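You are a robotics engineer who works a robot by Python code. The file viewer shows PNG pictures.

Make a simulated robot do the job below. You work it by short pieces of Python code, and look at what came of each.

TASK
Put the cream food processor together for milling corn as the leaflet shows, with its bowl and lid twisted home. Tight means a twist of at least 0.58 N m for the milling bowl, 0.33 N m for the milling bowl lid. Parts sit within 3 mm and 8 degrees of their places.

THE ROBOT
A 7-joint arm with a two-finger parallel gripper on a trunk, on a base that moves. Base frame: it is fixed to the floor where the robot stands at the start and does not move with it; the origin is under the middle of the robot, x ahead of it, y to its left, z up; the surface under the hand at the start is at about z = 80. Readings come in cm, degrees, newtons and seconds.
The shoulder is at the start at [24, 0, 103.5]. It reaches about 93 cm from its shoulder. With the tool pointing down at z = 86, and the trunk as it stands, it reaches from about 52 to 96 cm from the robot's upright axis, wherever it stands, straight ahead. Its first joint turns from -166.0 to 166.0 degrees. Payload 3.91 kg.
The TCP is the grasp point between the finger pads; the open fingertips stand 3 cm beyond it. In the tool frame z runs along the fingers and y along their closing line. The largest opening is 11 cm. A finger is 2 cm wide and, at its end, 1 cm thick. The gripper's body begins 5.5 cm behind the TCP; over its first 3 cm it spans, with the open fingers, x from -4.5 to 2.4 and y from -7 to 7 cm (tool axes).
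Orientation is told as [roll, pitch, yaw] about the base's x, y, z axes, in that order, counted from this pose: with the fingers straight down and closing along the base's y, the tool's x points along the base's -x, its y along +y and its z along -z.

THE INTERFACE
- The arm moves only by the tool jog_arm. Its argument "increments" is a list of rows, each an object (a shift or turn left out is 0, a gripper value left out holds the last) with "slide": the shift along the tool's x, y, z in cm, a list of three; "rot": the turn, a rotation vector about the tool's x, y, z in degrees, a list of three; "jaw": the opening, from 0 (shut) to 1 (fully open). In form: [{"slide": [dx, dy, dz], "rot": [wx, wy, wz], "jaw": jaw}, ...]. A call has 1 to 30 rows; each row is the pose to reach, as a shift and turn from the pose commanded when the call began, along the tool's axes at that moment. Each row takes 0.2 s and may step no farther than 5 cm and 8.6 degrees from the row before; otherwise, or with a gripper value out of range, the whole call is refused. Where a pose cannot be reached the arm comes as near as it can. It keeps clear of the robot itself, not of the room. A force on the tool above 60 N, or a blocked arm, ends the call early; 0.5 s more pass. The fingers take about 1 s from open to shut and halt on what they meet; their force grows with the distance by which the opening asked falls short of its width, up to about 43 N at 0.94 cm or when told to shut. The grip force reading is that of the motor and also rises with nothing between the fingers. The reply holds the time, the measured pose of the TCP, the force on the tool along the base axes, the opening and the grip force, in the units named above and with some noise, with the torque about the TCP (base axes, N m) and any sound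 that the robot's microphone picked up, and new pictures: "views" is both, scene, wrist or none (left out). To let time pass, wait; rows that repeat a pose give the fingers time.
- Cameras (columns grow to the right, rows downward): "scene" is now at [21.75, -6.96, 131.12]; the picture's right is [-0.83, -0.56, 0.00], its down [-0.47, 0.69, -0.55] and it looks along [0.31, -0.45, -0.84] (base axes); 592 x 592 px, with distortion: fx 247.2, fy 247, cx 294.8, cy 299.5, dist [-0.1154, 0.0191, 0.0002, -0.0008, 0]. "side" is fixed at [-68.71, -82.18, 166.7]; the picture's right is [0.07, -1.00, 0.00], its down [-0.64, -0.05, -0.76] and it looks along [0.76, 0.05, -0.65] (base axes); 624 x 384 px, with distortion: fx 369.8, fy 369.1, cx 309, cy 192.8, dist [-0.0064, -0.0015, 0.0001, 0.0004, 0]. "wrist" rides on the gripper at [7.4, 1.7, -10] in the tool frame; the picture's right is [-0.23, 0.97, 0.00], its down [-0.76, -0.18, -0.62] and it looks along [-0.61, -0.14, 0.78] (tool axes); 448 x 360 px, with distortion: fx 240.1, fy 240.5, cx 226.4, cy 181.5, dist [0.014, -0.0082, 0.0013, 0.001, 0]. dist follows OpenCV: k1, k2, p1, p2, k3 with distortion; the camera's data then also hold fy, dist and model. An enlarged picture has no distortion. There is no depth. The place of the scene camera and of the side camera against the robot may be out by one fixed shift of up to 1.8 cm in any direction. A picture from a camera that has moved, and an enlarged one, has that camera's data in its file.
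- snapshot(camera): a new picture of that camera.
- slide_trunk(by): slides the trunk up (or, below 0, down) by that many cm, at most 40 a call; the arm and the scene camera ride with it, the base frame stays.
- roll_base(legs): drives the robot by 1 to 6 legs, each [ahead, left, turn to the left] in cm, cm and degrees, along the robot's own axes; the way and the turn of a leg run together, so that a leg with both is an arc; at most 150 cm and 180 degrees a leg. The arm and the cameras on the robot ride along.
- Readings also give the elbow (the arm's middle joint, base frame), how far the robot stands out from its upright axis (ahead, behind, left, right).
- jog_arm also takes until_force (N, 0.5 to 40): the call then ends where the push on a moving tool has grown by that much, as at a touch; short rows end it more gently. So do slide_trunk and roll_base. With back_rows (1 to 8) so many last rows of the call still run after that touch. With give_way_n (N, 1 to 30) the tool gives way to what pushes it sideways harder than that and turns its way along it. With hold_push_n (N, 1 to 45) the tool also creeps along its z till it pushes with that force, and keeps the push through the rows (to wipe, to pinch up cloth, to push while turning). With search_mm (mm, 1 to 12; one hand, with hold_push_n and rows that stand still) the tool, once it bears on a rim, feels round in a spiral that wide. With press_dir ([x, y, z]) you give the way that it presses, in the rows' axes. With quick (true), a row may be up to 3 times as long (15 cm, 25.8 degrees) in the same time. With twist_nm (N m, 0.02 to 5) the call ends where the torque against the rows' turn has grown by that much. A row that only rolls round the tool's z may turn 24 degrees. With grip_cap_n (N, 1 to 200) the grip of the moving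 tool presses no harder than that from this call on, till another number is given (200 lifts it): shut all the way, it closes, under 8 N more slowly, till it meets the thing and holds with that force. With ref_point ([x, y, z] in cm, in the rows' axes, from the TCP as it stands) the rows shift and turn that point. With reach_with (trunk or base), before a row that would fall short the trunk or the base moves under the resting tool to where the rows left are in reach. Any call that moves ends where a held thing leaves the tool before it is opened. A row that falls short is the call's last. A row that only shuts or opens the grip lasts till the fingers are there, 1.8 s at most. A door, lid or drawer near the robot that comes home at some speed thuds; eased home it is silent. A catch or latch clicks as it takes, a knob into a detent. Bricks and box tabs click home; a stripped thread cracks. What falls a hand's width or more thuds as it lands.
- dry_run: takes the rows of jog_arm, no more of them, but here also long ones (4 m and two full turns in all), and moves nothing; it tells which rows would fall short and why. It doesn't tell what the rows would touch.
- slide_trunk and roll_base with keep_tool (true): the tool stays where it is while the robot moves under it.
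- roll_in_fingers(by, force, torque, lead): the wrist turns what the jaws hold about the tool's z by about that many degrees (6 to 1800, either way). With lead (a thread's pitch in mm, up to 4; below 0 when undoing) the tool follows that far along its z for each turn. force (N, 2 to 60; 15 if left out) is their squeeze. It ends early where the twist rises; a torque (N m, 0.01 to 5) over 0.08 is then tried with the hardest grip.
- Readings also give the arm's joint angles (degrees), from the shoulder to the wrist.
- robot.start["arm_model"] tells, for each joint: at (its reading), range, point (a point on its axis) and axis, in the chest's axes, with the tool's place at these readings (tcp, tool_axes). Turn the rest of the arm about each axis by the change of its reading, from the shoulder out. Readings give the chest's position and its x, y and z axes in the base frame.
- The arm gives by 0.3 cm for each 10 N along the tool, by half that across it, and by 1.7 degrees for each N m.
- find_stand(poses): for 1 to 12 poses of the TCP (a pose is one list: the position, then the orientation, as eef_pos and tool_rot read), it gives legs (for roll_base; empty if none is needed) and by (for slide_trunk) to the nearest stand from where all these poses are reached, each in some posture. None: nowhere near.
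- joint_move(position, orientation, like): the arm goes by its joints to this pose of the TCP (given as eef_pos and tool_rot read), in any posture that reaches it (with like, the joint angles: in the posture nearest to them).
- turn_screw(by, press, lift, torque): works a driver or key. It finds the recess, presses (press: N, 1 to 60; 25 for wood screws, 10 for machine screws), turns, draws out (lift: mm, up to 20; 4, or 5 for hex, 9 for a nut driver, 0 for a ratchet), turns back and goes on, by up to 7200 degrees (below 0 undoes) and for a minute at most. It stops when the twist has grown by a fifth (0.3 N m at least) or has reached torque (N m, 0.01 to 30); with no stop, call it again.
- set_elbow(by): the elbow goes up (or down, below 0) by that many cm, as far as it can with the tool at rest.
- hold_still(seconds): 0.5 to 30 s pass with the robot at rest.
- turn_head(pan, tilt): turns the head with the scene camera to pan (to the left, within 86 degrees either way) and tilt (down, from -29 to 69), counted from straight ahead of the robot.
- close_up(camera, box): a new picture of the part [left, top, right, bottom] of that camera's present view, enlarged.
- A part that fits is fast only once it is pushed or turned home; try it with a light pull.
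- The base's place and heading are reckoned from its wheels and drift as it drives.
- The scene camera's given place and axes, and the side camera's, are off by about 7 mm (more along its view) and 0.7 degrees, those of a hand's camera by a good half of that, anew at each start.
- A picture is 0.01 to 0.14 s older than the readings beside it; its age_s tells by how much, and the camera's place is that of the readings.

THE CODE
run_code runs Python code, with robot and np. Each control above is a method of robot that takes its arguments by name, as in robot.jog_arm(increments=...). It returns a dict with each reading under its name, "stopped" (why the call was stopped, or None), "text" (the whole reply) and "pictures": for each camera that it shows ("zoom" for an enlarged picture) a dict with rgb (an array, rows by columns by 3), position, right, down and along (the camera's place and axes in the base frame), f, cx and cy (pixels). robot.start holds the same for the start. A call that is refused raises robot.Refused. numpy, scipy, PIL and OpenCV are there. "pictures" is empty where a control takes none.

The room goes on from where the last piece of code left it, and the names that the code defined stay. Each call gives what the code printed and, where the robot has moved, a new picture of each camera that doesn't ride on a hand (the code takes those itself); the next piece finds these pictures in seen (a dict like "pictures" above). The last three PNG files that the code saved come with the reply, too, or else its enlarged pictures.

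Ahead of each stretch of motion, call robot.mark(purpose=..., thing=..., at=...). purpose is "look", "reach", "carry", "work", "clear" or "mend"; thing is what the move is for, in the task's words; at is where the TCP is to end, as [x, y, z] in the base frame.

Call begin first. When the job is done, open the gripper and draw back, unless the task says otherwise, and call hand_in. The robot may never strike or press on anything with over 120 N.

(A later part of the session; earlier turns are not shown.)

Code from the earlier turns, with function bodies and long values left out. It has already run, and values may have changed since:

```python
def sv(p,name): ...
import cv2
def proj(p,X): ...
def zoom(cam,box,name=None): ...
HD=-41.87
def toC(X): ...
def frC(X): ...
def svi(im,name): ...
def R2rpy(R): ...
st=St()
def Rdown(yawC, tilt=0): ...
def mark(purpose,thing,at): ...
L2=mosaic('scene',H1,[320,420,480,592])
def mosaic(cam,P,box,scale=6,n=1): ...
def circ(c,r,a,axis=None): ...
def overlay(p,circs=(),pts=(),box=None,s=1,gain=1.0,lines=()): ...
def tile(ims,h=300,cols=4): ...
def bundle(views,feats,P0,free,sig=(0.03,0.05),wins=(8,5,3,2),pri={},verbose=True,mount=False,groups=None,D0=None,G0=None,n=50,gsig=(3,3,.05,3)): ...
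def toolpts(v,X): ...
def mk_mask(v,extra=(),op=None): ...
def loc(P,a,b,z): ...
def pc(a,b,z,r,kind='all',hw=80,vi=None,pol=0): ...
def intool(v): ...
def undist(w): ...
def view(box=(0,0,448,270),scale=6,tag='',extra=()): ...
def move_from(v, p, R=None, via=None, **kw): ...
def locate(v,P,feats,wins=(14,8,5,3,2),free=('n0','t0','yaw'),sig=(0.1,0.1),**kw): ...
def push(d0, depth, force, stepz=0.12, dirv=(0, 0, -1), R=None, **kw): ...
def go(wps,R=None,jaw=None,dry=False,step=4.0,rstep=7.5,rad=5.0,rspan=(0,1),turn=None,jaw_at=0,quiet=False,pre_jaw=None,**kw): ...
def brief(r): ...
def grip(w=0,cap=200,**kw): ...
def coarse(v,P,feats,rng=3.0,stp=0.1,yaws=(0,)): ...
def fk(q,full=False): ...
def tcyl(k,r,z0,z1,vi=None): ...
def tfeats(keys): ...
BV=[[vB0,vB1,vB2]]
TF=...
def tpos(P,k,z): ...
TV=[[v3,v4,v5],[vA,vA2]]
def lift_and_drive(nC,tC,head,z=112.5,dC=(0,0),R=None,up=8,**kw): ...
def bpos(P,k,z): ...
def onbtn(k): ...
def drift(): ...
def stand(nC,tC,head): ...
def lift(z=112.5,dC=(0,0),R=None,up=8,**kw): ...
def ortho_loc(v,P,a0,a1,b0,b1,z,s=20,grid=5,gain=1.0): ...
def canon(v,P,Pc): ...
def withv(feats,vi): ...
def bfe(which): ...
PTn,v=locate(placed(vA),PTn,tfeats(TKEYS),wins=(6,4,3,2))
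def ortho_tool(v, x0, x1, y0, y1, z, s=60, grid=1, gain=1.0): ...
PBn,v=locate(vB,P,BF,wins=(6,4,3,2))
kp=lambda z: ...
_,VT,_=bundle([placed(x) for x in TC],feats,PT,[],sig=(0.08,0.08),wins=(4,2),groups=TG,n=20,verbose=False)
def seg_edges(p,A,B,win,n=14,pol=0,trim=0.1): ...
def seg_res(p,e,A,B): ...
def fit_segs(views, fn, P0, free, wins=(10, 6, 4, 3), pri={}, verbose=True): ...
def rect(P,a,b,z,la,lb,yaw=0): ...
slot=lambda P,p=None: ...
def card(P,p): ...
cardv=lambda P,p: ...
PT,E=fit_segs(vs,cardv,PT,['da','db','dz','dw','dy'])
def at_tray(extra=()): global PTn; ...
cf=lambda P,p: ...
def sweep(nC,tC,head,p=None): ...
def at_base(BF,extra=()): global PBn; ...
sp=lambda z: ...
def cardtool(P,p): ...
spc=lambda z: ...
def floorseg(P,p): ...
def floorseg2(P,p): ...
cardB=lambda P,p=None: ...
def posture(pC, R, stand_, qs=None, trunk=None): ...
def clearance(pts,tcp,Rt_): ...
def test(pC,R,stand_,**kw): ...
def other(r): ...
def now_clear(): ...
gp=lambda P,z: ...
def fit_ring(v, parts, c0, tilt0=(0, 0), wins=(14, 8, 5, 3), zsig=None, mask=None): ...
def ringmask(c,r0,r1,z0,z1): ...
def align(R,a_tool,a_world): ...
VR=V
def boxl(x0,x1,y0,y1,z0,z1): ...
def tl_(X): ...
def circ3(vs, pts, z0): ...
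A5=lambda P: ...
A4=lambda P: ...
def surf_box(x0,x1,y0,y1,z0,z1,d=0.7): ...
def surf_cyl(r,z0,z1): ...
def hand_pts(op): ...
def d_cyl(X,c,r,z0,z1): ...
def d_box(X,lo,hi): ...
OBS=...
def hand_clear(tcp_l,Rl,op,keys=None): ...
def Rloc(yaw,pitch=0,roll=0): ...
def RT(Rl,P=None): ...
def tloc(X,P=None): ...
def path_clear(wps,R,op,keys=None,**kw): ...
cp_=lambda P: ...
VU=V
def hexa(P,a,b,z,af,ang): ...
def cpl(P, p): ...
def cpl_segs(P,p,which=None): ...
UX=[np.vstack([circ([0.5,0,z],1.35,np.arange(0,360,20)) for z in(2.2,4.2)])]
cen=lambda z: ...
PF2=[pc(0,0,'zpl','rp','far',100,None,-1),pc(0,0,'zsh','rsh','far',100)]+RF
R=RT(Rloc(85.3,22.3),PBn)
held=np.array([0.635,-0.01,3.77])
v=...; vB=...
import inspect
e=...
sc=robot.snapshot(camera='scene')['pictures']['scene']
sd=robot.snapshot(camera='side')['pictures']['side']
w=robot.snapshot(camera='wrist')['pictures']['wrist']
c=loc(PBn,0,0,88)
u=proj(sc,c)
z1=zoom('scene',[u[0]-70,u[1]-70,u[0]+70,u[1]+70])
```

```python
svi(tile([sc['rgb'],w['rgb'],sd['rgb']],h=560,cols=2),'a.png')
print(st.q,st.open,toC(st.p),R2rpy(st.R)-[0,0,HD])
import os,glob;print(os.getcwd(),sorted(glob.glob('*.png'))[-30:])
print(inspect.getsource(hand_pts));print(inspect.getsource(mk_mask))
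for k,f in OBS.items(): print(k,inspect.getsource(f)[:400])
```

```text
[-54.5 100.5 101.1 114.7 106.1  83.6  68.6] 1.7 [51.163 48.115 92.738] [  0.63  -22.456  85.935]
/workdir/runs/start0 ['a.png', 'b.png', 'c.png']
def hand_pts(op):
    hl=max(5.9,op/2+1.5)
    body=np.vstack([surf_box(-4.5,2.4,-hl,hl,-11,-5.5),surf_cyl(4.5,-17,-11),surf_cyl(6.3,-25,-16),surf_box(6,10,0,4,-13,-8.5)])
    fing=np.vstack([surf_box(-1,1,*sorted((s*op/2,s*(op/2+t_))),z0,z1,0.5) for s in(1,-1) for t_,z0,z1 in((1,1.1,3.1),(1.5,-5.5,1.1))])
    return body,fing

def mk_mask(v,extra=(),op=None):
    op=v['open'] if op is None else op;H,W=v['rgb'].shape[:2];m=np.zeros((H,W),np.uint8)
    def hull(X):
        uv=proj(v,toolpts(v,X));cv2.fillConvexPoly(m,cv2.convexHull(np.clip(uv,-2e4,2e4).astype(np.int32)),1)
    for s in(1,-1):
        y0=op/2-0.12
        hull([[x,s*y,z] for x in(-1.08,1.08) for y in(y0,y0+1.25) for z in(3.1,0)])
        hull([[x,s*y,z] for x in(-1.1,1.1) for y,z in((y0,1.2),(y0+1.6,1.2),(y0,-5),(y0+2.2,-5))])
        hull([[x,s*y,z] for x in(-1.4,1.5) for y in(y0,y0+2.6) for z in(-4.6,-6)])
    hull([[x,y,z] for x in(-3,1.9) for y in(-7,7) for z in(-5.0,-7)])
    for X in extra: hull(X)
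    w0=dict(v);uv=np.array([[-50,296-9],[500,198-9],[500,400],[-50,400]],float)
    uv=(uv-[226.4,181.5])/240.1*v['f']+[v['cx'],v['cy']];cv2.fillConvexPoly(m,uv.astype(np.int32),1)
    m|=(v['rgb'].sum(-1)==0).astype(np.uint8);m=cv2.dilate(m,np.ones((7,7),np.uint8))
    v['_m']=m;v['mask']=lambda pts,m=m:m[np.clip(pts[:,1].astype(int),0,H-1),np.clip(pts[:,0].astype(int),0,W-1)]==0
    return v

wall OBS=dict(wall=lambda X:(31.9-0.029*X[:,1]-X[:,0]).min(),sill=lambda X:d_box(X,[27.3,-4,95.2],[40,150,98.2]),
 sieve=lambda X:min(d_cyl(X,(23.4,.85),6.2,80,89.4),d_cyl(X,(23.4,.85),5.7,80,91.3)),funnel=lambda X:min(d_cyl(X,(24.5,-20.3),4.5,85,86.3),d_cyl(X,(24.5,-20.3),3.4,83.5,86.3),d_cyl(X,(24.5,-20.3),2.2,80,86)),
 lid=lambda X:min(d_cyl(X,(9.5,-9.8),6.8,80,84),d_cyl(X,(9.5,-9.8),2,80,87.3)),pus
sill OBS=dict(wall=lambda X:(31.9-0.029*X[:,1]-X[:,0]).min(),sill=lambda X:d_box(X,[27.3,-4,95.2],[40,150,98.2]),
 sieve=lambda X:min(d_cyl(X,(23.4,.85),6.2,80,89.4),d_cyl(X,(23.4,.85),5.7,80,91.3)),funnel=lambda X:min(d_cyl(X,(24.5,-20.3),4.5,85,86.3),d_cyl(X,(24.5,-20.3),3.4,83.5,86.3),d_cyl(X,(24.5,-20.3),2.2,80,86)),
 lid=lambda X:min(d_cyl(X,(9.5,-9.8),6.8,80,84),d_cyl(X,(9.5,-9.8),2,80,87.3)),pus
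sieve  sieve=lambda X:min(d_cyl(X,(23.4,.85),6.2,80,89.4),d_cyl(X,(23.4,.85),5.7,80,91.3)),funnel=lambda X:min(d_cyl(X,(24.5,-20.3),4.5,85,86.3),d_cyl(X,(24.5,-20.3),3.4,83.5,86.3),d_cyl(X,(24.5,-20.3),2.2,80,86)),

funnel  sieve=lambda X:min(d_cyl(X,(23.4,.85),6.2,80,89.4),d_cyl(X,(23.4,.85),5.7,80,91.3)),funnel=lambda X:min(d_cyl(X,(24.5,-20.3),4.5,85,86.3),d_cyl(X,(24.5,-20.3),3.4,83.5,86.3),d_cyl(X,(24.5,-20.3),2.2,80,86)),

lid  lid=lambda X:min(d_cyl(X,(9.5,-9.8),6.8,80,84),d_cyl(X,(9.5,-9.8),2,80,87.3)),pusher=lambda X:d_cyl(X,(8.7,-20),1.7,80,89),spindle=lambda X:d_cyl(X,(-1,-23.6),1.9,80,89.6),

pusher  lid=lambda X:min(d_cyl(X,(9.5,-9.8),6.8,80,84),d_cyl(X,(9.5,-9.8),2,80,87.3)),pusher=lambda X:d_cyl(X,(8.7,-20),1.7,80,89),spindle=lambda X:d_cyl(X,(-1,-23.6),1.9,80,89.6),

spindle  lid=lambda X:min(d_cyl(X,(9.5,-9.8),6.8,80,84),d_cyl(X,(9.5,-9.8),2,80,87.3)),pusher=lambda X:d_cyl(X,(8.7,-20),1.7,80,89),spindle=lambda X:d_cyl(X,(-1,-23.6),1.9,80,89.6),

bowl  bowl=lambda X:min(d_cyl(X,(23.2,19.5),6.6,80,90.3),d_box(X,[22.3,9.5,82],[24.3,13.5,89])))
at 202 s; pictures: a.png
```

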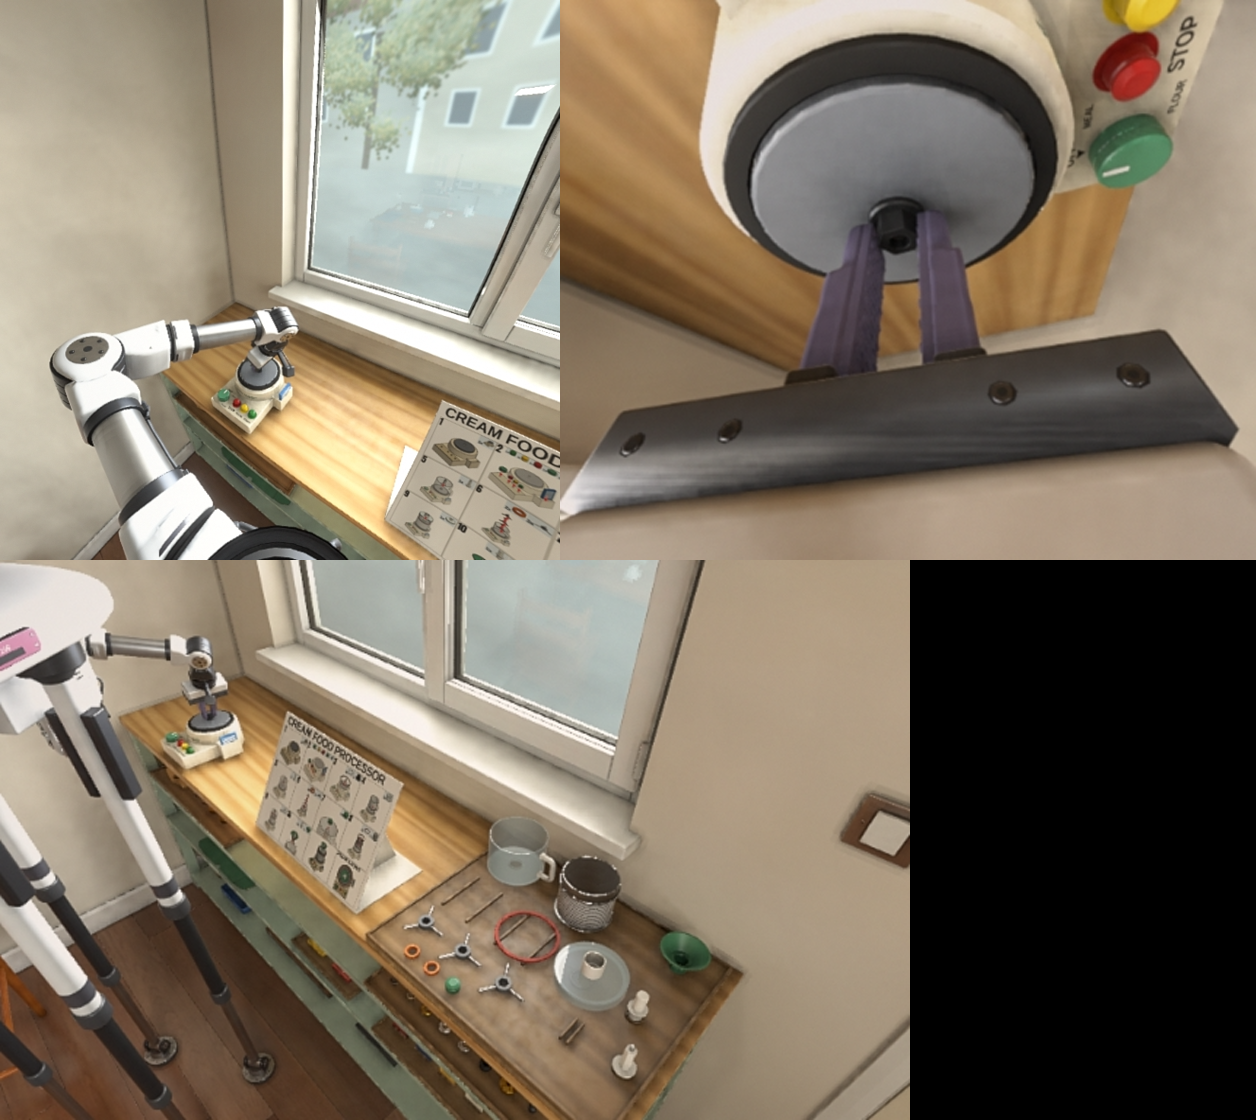

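```python
for k,v in list(globals().items()):
    if isinstance(v,dict) and 'rgb' in v: print(k,v['rgb'].shape,toC(v['position']).round(0),end=' | ')
    elif isinstance(v,np.ndarray) and v.ndim==3 and v.dtype==np.uint8: print(k,v.shape,end=' | ')
print()
print([(len(x),) for x in (VR,VU,VT,TV,BV)])
for v in VR+VU: print(tloc(v['position'],PT).round(1),v['along'].round(2))
```

```text
S (384, 624, 3) [   4. -107.  167.] | v (1616, 2685, 3) [48. 37. 99.] | L (888, 672, 3) [   4. -107.  167.] | im (808, 1342, 3) | T (856, 1080, 3) [   4. -107.  167.] | B (600, 720, 3) [   4. -107.  167.] | Z (720, 1344, 3) [ 44.  -2. 125.] | Wp (360, 448, 3) [ 44.  -2. 125.] | w (360, 448, 3) [49. 38. 99.] | H1 (592, 592, 3) [ 34. -10. 148.] | L2 (1032, 960, 3) [ 34. -10. 148.] | B2 (780, 810, 3) [ 34. -10. 148.] | W1 (360, 448, 3) [ 41. -41. 125.] | H1b (826, 1266, 3) [ 34. -10. 148.] | Sb (803, 901, 3) [   4. -107.  167.] | W2 (360, 448, 3) [  2. -80. 125.] | W3 (360, 448, 3) [ 41. -86. 114.] | M3 (808, 1342, 3) [ 41. -86. 114.] | M3c (808, 1342, 3) [ 40. -86. 114.] | W4 (360, 448, 3) [ 52. -90. 106.] | M4 (808, 1342, 3) [ 52. -90. 106.] | M4c (808, 1342, 3) [ 51. -91. 106.] | Z4 (836, 629, 3) [ 52. -90. 106.] | F4 (1616, 2684, 3) [ 51. -91. 106.] | Sz (361, 660, 3) [   4. -107.  167.] | W5 (360, 448, 3) [ 52. -91.  96.] | Z5 (598, 779, 3) [ 51. -91.  96.] | F5 (1616, 2685, 3) [ 51. -91.  96.] | v3 (808, 1342, 3) [ 41. -86. 114.] | v4 (1616, 2684, 3) [ 51. -91. 106.] | v5 (1616, 2685, 3) [ 51. -91.  96.] | W0 (360, 448, 3) [ 44.  -2. 125.] | vh (479, 599, 3) [ 44. -85. 124.] | vB0 (1616, 2685, 3) [ 53.  38. 124.] | H2 (592, 592, 3) [ 17.  18. 148.] | HB (665, 667, 3) [ 17.  18. 148.] | vB1 (1616, 2684, 3) [ 41.  34. 105.] | i1 (762, 687, 3) | i2 (750, 675, 3) | i3 (765, 684, 3) | vB2 (1616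, 2685, 3) [42. 33. 99.] | v2 (1616, 2685, 3) [42. 33. 99.] | vB3 (1616, 2685, 3) [42. 33. 98.] | v3_ (1616, 2685, 3) [42. 34. 98.] | vchk (1616, 2685, 3) [ 44.  36. 123.] | vA (1616, 2685, 3) [ 39. -71. 122.] | vA2 (1616, 2684, 3) [ 69. -83.  92.] | vg (1616, 2684, 3) [ 69. -84.  91.] | vB (1616, 2685, 3) [48. 37. 99.] | vv (1616, 2684, 3) [ 69. -84.  91.] | q (1616, 2685, 3) [ 7.  4. 10.] | Hc (592, 592, 3) [ 18.  17. 147.] | Zh (645, 552, 3) [ 18.  17. 147.] | Zs (544, 514, 3) [   4. -107.  167.] | v0 (1616, 2685, 3) [ 50.  40. 104.] | sc (592, 592, 3) [ 18.  17. 147.] | sd (384, 624, 3) [   4. -107.  167.] | z1 (592, 592, 3) [ 18.  17. 147.] | 
[(7,), (6,), (10,), (7,), (7,)]
[-15.  -13.9 114.3] [ 0.61 -0.1  -0.78]
[ -3.9 -18.8 106. ] [ 0.51  0.36 -0.78]
[-16.8  -7.2 123. ] [ 0.4  -0.48 -0.78]
[-13.5  -0.4 122.2] [ 0.43 -0.46 -0.78]
[-15.1   1.4 122.2] [ 0.53 -0.34 -0.78]
[  0.3  12.2 122.5] [ 0.37 -0.5  -0.78]
[  0.5  14.9 102. ] [ 0.36 -0.51 -0.78]
[-15.  -13.9 114.3] [ 0.61 -0.1  -0.78]
[-16.8  -7.2 123. ] [ 0.4  -0.48 -0.78]
[-15.1   1.4 122.2] [ 0.53 -0.34 -0.78]
[  0.4  12.1 122.5] [ 0.37 -0.5  -0.78]
[  4.3  -6.3 120.9] [ 0.47 -0.41 -0.78]
[ 14.4 -13.   96.6] [ 0.69 -0.51 -0.51]
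at 202 s; pictures: none, as the robot has not moved
```

```python
svi(cv2.resize(L2['rgb'],None,fx=1.3,fy=1.3,interpolation=cv2.INTER_CUBIC),'a.png')
ims=[]
for v in [VR[0],VR[1],VR[2],VR[3],VR[5],VR[6],VU[4]]:
    c=loc(PT,23.2,18,85)
    uv=proj(v,np.vstack([circ(loc(PT,23.2,18,z),9,np.arange(0,360,30)) for z in(80.5,91)]))
    H_,W_=v['rgb'].shape[:2];b=[max(0,uv[:,0].min()),max(0,uv[:,1].min()),min(W_,uv[:,0].max()),min(H_,uv[:,1].max())]
    print(np.round(b))
    if b[2]-b[0]>50 and b[3]-b[1]>50: ims.append(overlay(v,box=b))
svi(tile(ims,h=520,cols=3),'b.png')
u=proj(sd,loc(PT,23.2,18,85));print(u)
zb=mosaic('side',sd,[u[0]-35,u[1]-32,u[0]+35,u[1]+32],scale=10,n=3);sv(zb,'c.png')
```

```text
[646. 693. 911. 808.]
[ 298. 1446. 1075. 1616.]
[1913.  950. 2593. 1512.]
[1693.  920. 2335. 1493.]
[1403.  499. 2110. 1220.]
[1303.  880. 2559. 1616.]
[1849.  449. 2684. 1210.]
[359.637 205.54 ]
at 202 s; pictures: a.png, c.png
```

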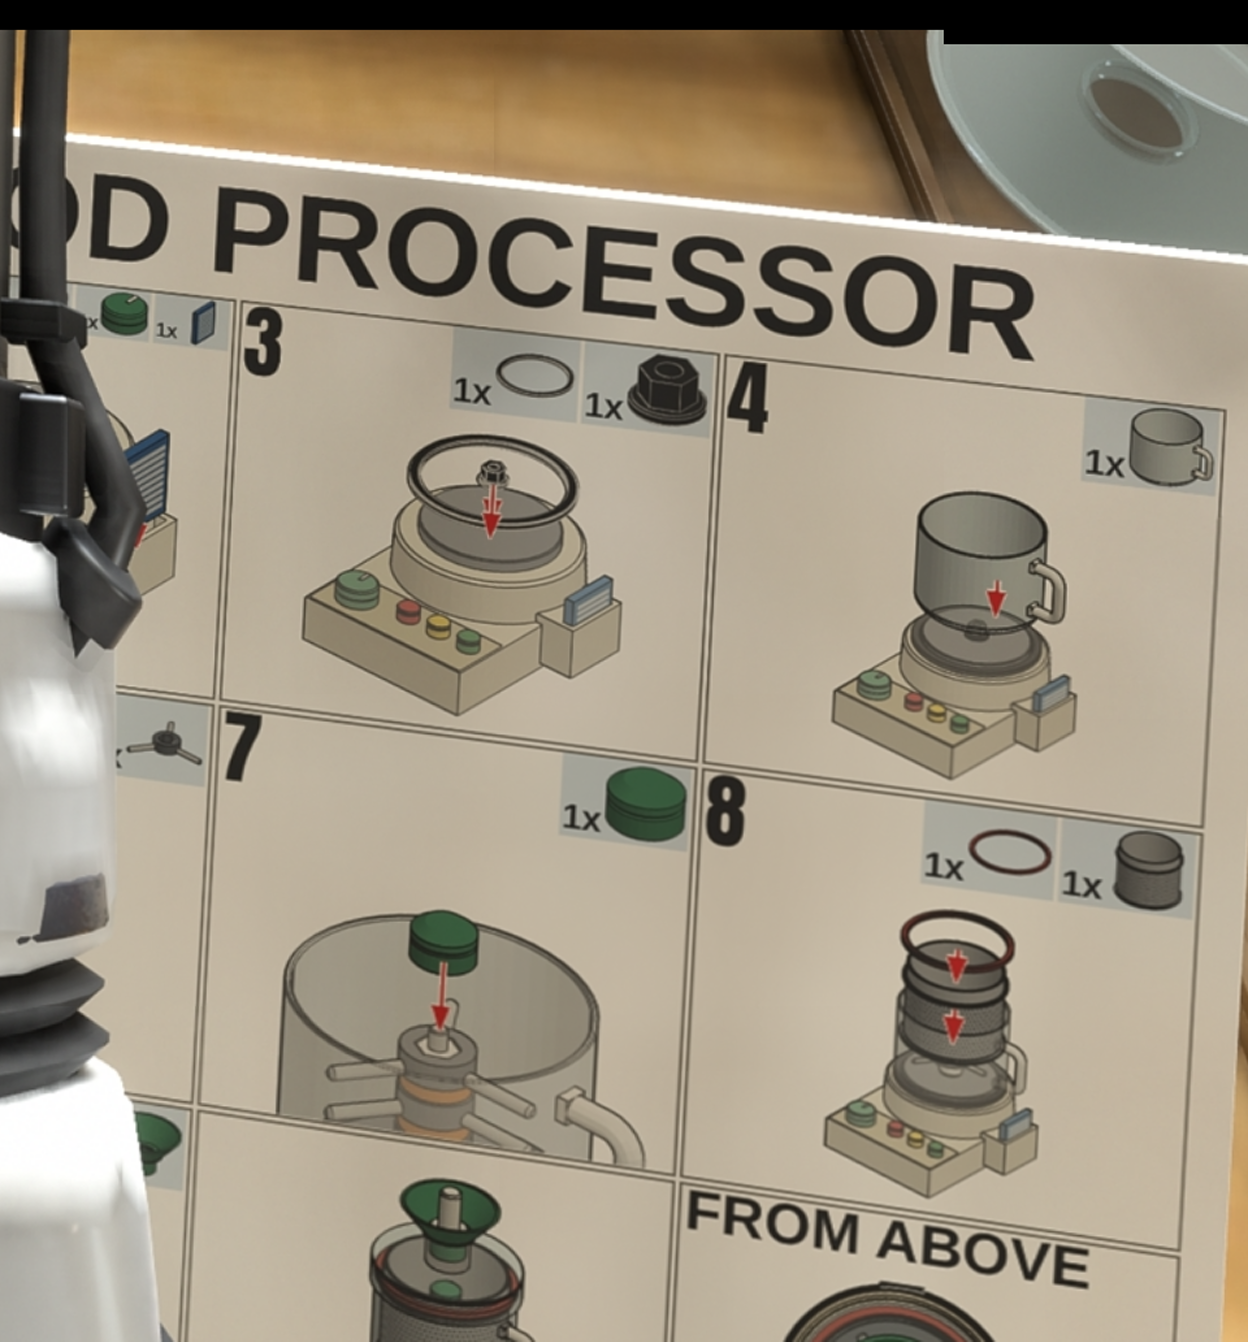

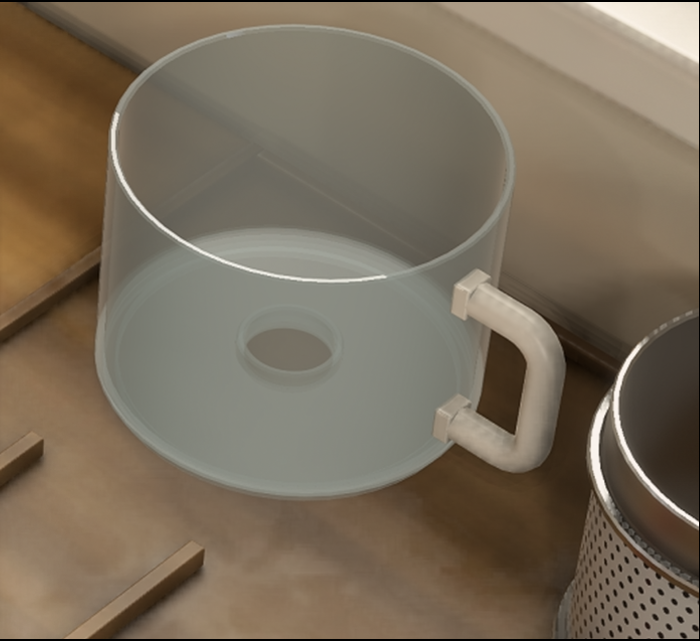

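```python
print([i.shape for i in ims])
t_=tile(ims[2:],h=480,cols=3);print(t_.shape);svi(t_,'a.png')
```

```text
[(115, 264, 3), (170, 777, 3), (561, 680, 3), (574, 642, 3), (721, 707, 3), (737, 1256, 3), (761, 836, 3)]
(960, 1587, 3)
at 202 s; pictures: a.png
```

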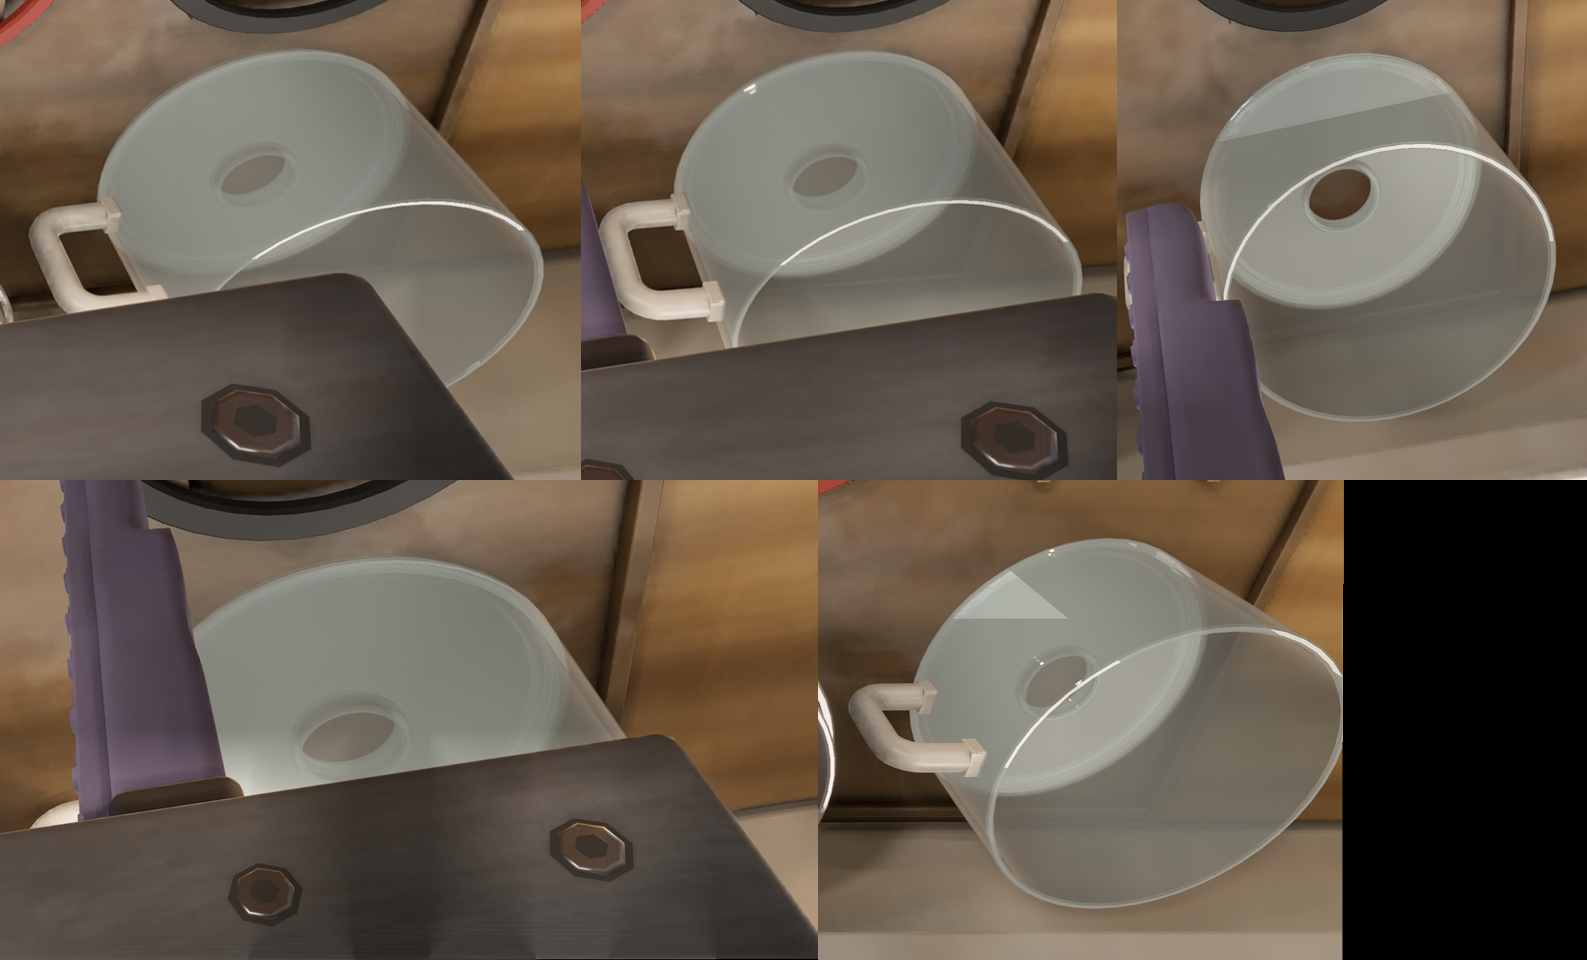

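```python
vsb=[VR[2],VR[3],VR[5],VR[6],VU[4]]
Pw=dict(PT);Pw.update(wa=23.2,wb=19.5,wr=6.5,wz=90.2,wf=6.5,wz0=80.81,wri=6.3)
def showb(P,vs,circs,R_=9,h=520,cols=3,gain=1.0,cen=(23.2,18),zr=(80.5,91)):
    ims=[]
    for v in vs:
        uv=proj(v,np.vstack([circ(loc(P,*cen,z),R_,np.arange(0,360,30)) for z in zr]))
        H_,W_=v['rgb'].shape[:2];b=[max(0,uv[:,0].min()),max(0,uv[:,1].min()),min(W_,uv[:,0].max()),min(H_,uv[:,1].max())]
        if b[2]-b[0]>50 and b[3]-b[1]>50: ims.append(overlay(v,[(loc(P,a,b_,z),r) for a,b_,z,r in circs],box=b,gain=gain))
    return tile(ims,h=h,cols=cols)
svi(showb(Pw,[VR[2],VR[3],VR[5],VU[4]],[(23.2,19.5,90.2,6.5),(23.2,19.5,80.8,6.5),(23.2,19.5,81.8,1.3)],h=640,cols=2),'a.png')
```

```text
at 202 s; pictures: a.png
```

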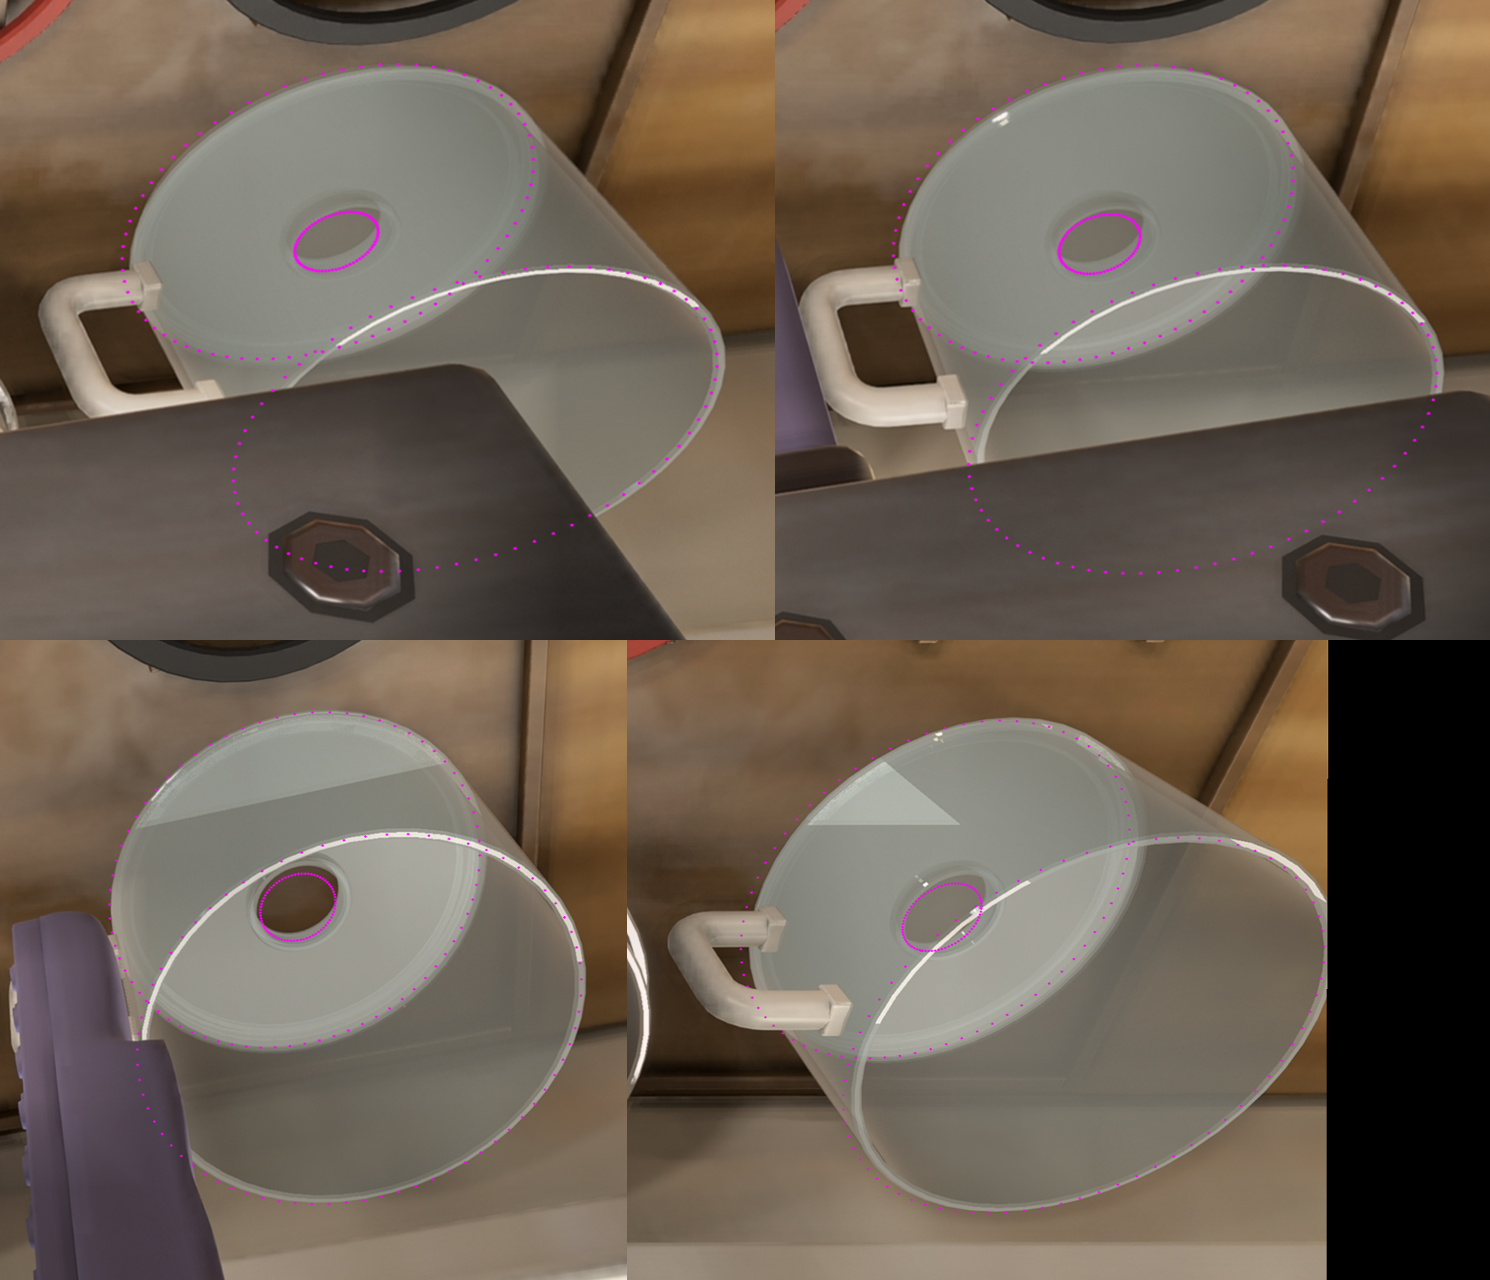

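```python
Pw.update(wb=19.75,wri=6.27,wr=6.5,wf=6.47)
TF['w']=[pc('wa','wb','wz','wr','far',110,None,0),pc('wa','wb','wz','wri','far',100,None,0),pc('wa','wb','wz0','wf','near',70,None,0)]
vsb=[VR[2],VR[3],VR[5],VU[4]]
TFw=[pc('wa','wb','wz','wr','all',110,None,-1),pc('wa','wb','wz','wri','all',100,None,1),pc('wa','wb','wz0','wf','near',70,None,0)]
Pw2,Vw,Ew=bundle(vsb,TFw,Pw,['wa','wb','wz','wr','wri','wf'],sig=(0.03,0.05),wins=(8,5,3,2),n=90)
ims=[]
for i,v in enumerate(Vw):
    uv=proj(v,np.vstack([circ(loc(PT,23.2,19,z),8,np.arange(0,360,30)) for z in (80.5,91)]))
    H_,W_=v['rgb'].shape[:2];b=[max(0,uv[:,0].min()),max(0,uv[:,1].min()),min(W_,uv[:,0].max()),min(H_,uv[:,1].max())]
    ims.append(overlay(v,[f[0](Pw2) for f in TFw],[e for _,j,e in Ew if j==i],box=b,s=1.2))
svi(tile(ims,h=700,cols=2),'a.png')
```

```text
{'wa': 23.206, 'wb': 19.724, 'wz': 90.148, 'wr': 6.494, 'wri': 6.347, 'wf': 6.532} 
D [[-0.03, 0.01, -0.02, 0.01, 0.1, 0.02], [-0.03, 0.02, -0.02, 0.05, 0.07, 0.03], [0.07, 0.03, 0.01, 0.09, -0.02, 0.03], [-0.01, -0.06, -0.03, -0.06, -0.01, -0.07]] G [] mount  med 0.0079 779
at 202 s; pictures: a.png
```

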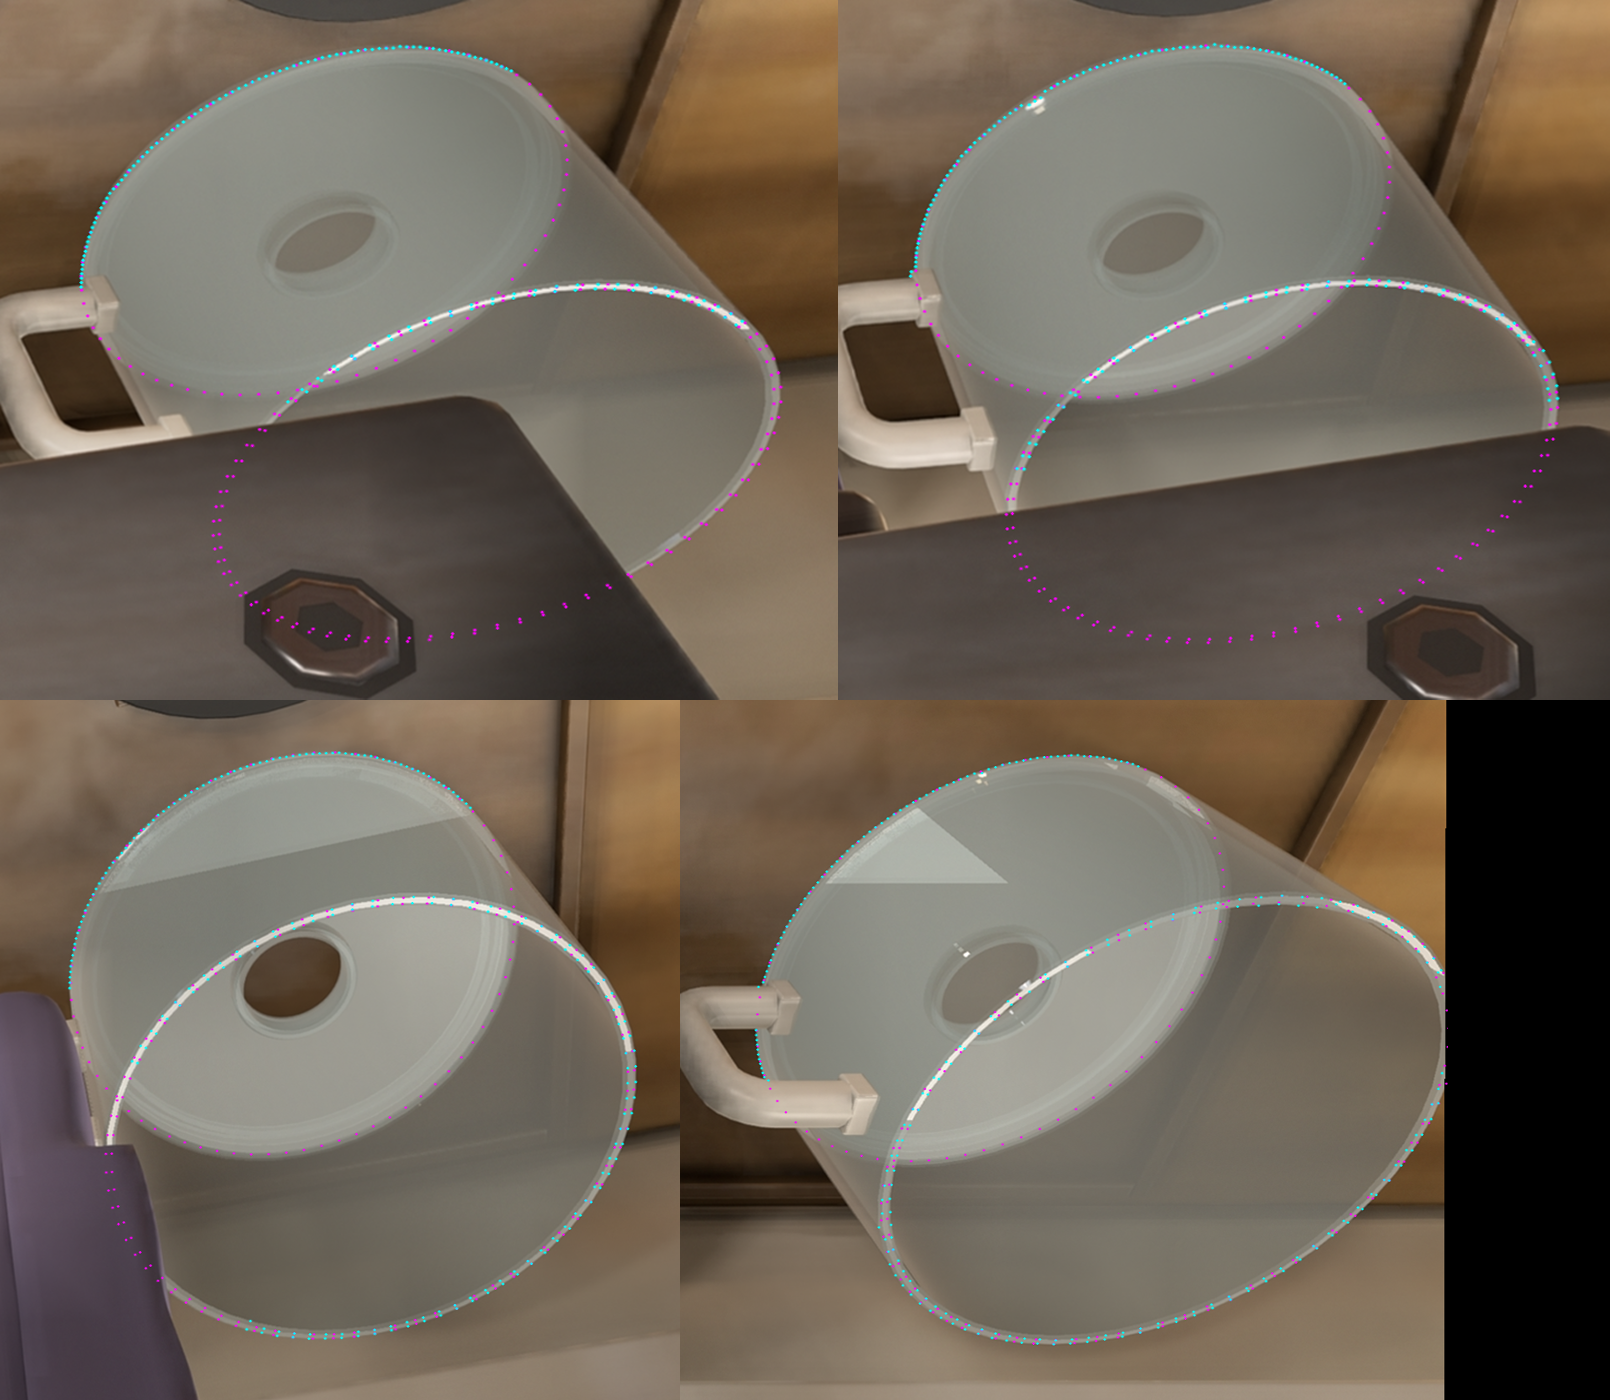

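```python
PT.update({k:Pw2[k] for k in('wa','wb','wz','wr','wri','wf','wz0')});PTn.update({k:Pw2[k] for k in('wa','wb','wz','wr','wri','wf','wz0')})
def enh(im,sig=25,g=5):
    f=im.astype(np.float32);f=cv2.GaussianBlur(f,(0,0),1.0);m=cv2.GaussianBlur(f,(0,0),sig);return np.clip((f-m)*g+128,0,255).astype(np.uint8)
def crop(v,X,s=1,mar=10):
    uv=proj(v,X);H_,W_=v['rgb'].shape[:2];l,t,r_,b=[int(x) for x in(max(0,uv[:,0].min()-mar),max(0,uv[:,1].min()-mar),min(W_,uv[:,0].max()+mar),min(H_,uv[:,1].max()+mar))]
    im=v['rgb'][t:b,l:r_];return cv2.resize(im,None,fx=s,fy=s,interpolation=cv2.INTER_CUBIC) if s!=1 else im
ims=[enh(crop(v,np.vstack([circ(tpos(PT,'w',z),6.7,np.arange(0,360,30)) for z in(80.8,83)]),2),20,6) for v in (VR[5],VR[6],VR[3])]+[enh(zb['rgb'][200:520,70:520],12,6)]
svi(tile(ims,h=600,cols=2),'a.png')
```

```text
at 202 s; pictures: a.png
```

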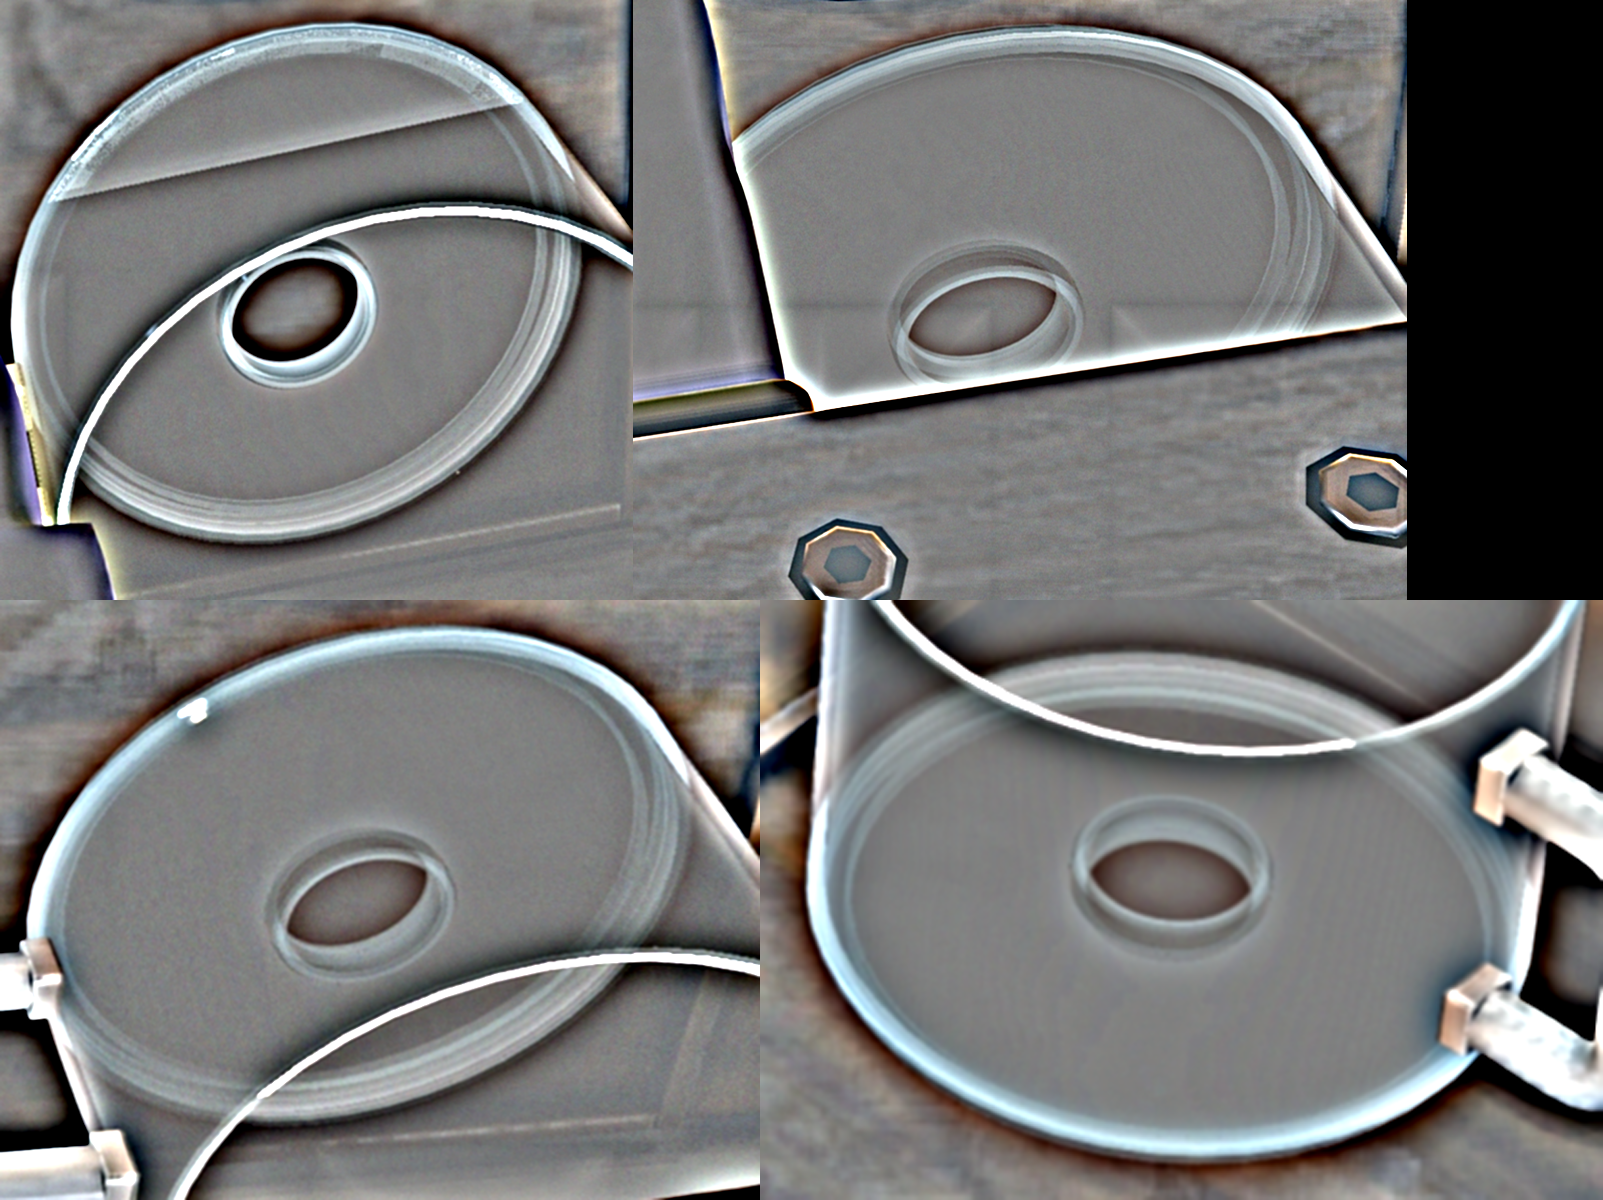

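```python
qs0=np.array([-55,100,101,115,106,84,0.])
for sd_ in [(-1,-50,-50),(-3,-50,-50),(-3,-55,-45),(-2,-60,-40),(-3,-45,-57),(-3,-52,-55)]:
    for z in(89.7,112):
        test([71.8 if z<100 else 66,-52.3,z],Rdown(90),sd_,qs=qs0)
print(st.r['trunk travel left (down, up)'],drift())
print(st.r['text'])
```

```text
(-1, -50, -50) q [-61, 97, 102, 105, 86, 77, 38] err 0.00 elbow [ 47. -27. 118.] {'upper': 9.1, 'fore': 2.1, 'hand': 11.4, 'cam': 21.4}
(-1, -50, -50) q [-70, 112, 77, 110, 65, 94, 38] err 0.00 elbow [ 41. -26. 129.] {'upper': 20.9, 'fore': 18.7, 'hand': 11.4, 'cam': 23.7}
(-3, -50, -50) q [-59, 97, 102, 101, 85, 77, 41] err 0.00 elbow [ 46. -28. 118.] {'upper': 9.7, 'fore': 1.9, 'hand': 11.4, 'cam': 21.4}
(-3, -50, -50) q [-67, 112, 79, 106, 65, 94, 40] err 0.00 elbow [ 41. -27. 129.] {'upper': 21.5, 'fore': 18.8, 'hand': 11.4, 'cam': 23.7}
(-3, -55, -45) q [-57, 97, 102, 101, 85, 77, 44] err 0.00 elbow [ 45. -29. 118.] {'upper': 10.7, 'fore': 2.1, 'hand': 11.4, 'cam': 21.4}
(-3, -55, -45) q [-66, 113, 79, 106, 65, 94, 43] err 0.00 elbow [ 39. -28. 129.] {'upper': 22.5, 'fore': 19.0, 'hand': 11.4, 'cam': 23.7}
(-2, -60, -40) q [-56, 97, 102, 103, 86, 77, 47] err 0.00 elbow [ 44. -31. 118.] {'upper': 11.5, 'fore': 2.3, 'hand': 11.4, 'cam': 21.4}
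(-2, -60, -40) q [-66, 112, 78, 108, 65, 94, 47] err 0.00 elbow [ 38. -30. 129.] {'upper': 23.4, 'fore': 19.2, 'hand': 11.4, 'cam': 23.7}
(-3, -45, -57) q [-63, 97, 102, 100, 85, 77, 39] err 0.00 elbow [ 47. -27. 118.] {'upper': 9.1, 'fore': 1.9, 'hand': 11.4, 'cam': 21.4}
(-3, -45, -57) q [-71, 112, 79, 105, 65, 94, 38] err 0.00 elbow [ 42. -26. 129.] {'upper': 20.9, 'fore': 18.7, 'hand': 11.4, 'cam': 23.7}
(-3, -52, -55) q [-67, 97, 102, 100, 85, 77, 46] err 0.00 elbow [ 44. -30. 118.] {'upper': 11.3, 'fore': 2.2, 'hand': 11.4, 'cam': 21.4}
(-3, -52, -55) q [-77, 112, 79, 105, 66, 94, 45] err 0.00 elbow [ 38. -29. 129.] {'upper': 23.0, 'fore': 19.1, 'hand': 11.4, 'cam': 23.7}
[-65.8, 2.4] [-2.327  0.694]
time: 201.8
eef_pos: [70.23, 1.72, 92.59]
tool_rot: [0.5, -22.3, 44.2]
ft_force: [-3.2, 2.8, 2.2]
moment: [0.02, 0.09, 0.0]
opening: 1.7
grip_force: 43.2
joint angles: [-54.5, 100.5, 101.1, 114.7, 106.1, 83.6, 68.6]
elbow: [46.01, 26.17, 120.28]
joints allow a turn about the tool's z of: [100.0, -260.0]
trunk travel left (down, up): [-65.8, 2.4]
robot x, y, heading: [-3.36, 2.94, -5.1]
stands out: [78.0, 34.0, 34.3, 34.0]
chest position: [10.41, 2.02, 114.32]
chest axes: [[0.9962, -0.0867, 0.0005], [0.0867, 0.9962, -0.0001], [-0.0005, 0.0002, 1.0]]
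head pan, tilt: [0.0, 30.0]
heard: snap
stops so far: 1
stopped in row 17: the force on the tool changed by as much as was asked; the commanded pose now lies on the row's line, as far along as the tool got
at 202 s; pictures: none, as the robot has not moved
```

```python
test([55+18.3,-72+15.6,89.7],Rdown(130),(-3,-52,-50),qs=qs0)
print(hand_clear(np.array([18.3,15.6,89.7]),Rloc(130),3.0))
d=drift();top=frC([48.6+d[0],45.5+d[1],112.5])
mark('clear','coupling',top)
p=st.cp.copy()
r=go([p+[0,0,6]-st.cR[:,2]*1.0,top],Rdown(174),jaw=3.2,pre_jaw=3.0,rspan=(0.25,1))
sweep(-3,-52,-50);now_clear()
```

```text
(-3, -52, -50) q [-55, 96, 102, 98, 85, 78, 0] err 0.00 elbow [ 48. -32. 118.] {'upper': 8.3, 'fore': 2.9, 'hand': 15.5, 'cam': 28.1}
{'wall': 6.89, 'sill': 2.57, 'sieve': 6.9, 'funnel': 24.42, 'lid': 17.61, 'pusher': 28.32, 'spindle': 35.87, 'bowl': -2.84}
t=206.5 posC [ 46.21  46.51 112.16] elb [ 10.  48. 127.] F_C [ 0.1 -0.4 -0.4] M_C [-0.03  0.02 -0.01] open 3.17 grip 0.1 q [-66, 110, 77, 107, 66, 96, -1] trunk 2.5
    cam-pose [ 46.037  46.343 112.371] [  0.514   0.495 173.914] err [-0.237  0.148 -0.129] [-0.71  0.05 -0.09]
swing: max n 68.9, nearest to leaflet top 6.2, end [ 65.6 -54.9]
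clear {'upper': 34.1, 'fore': 44.0, 'hand': 35.5, 'cam': 37.5}
at 207 s; pictures: scene, side
```

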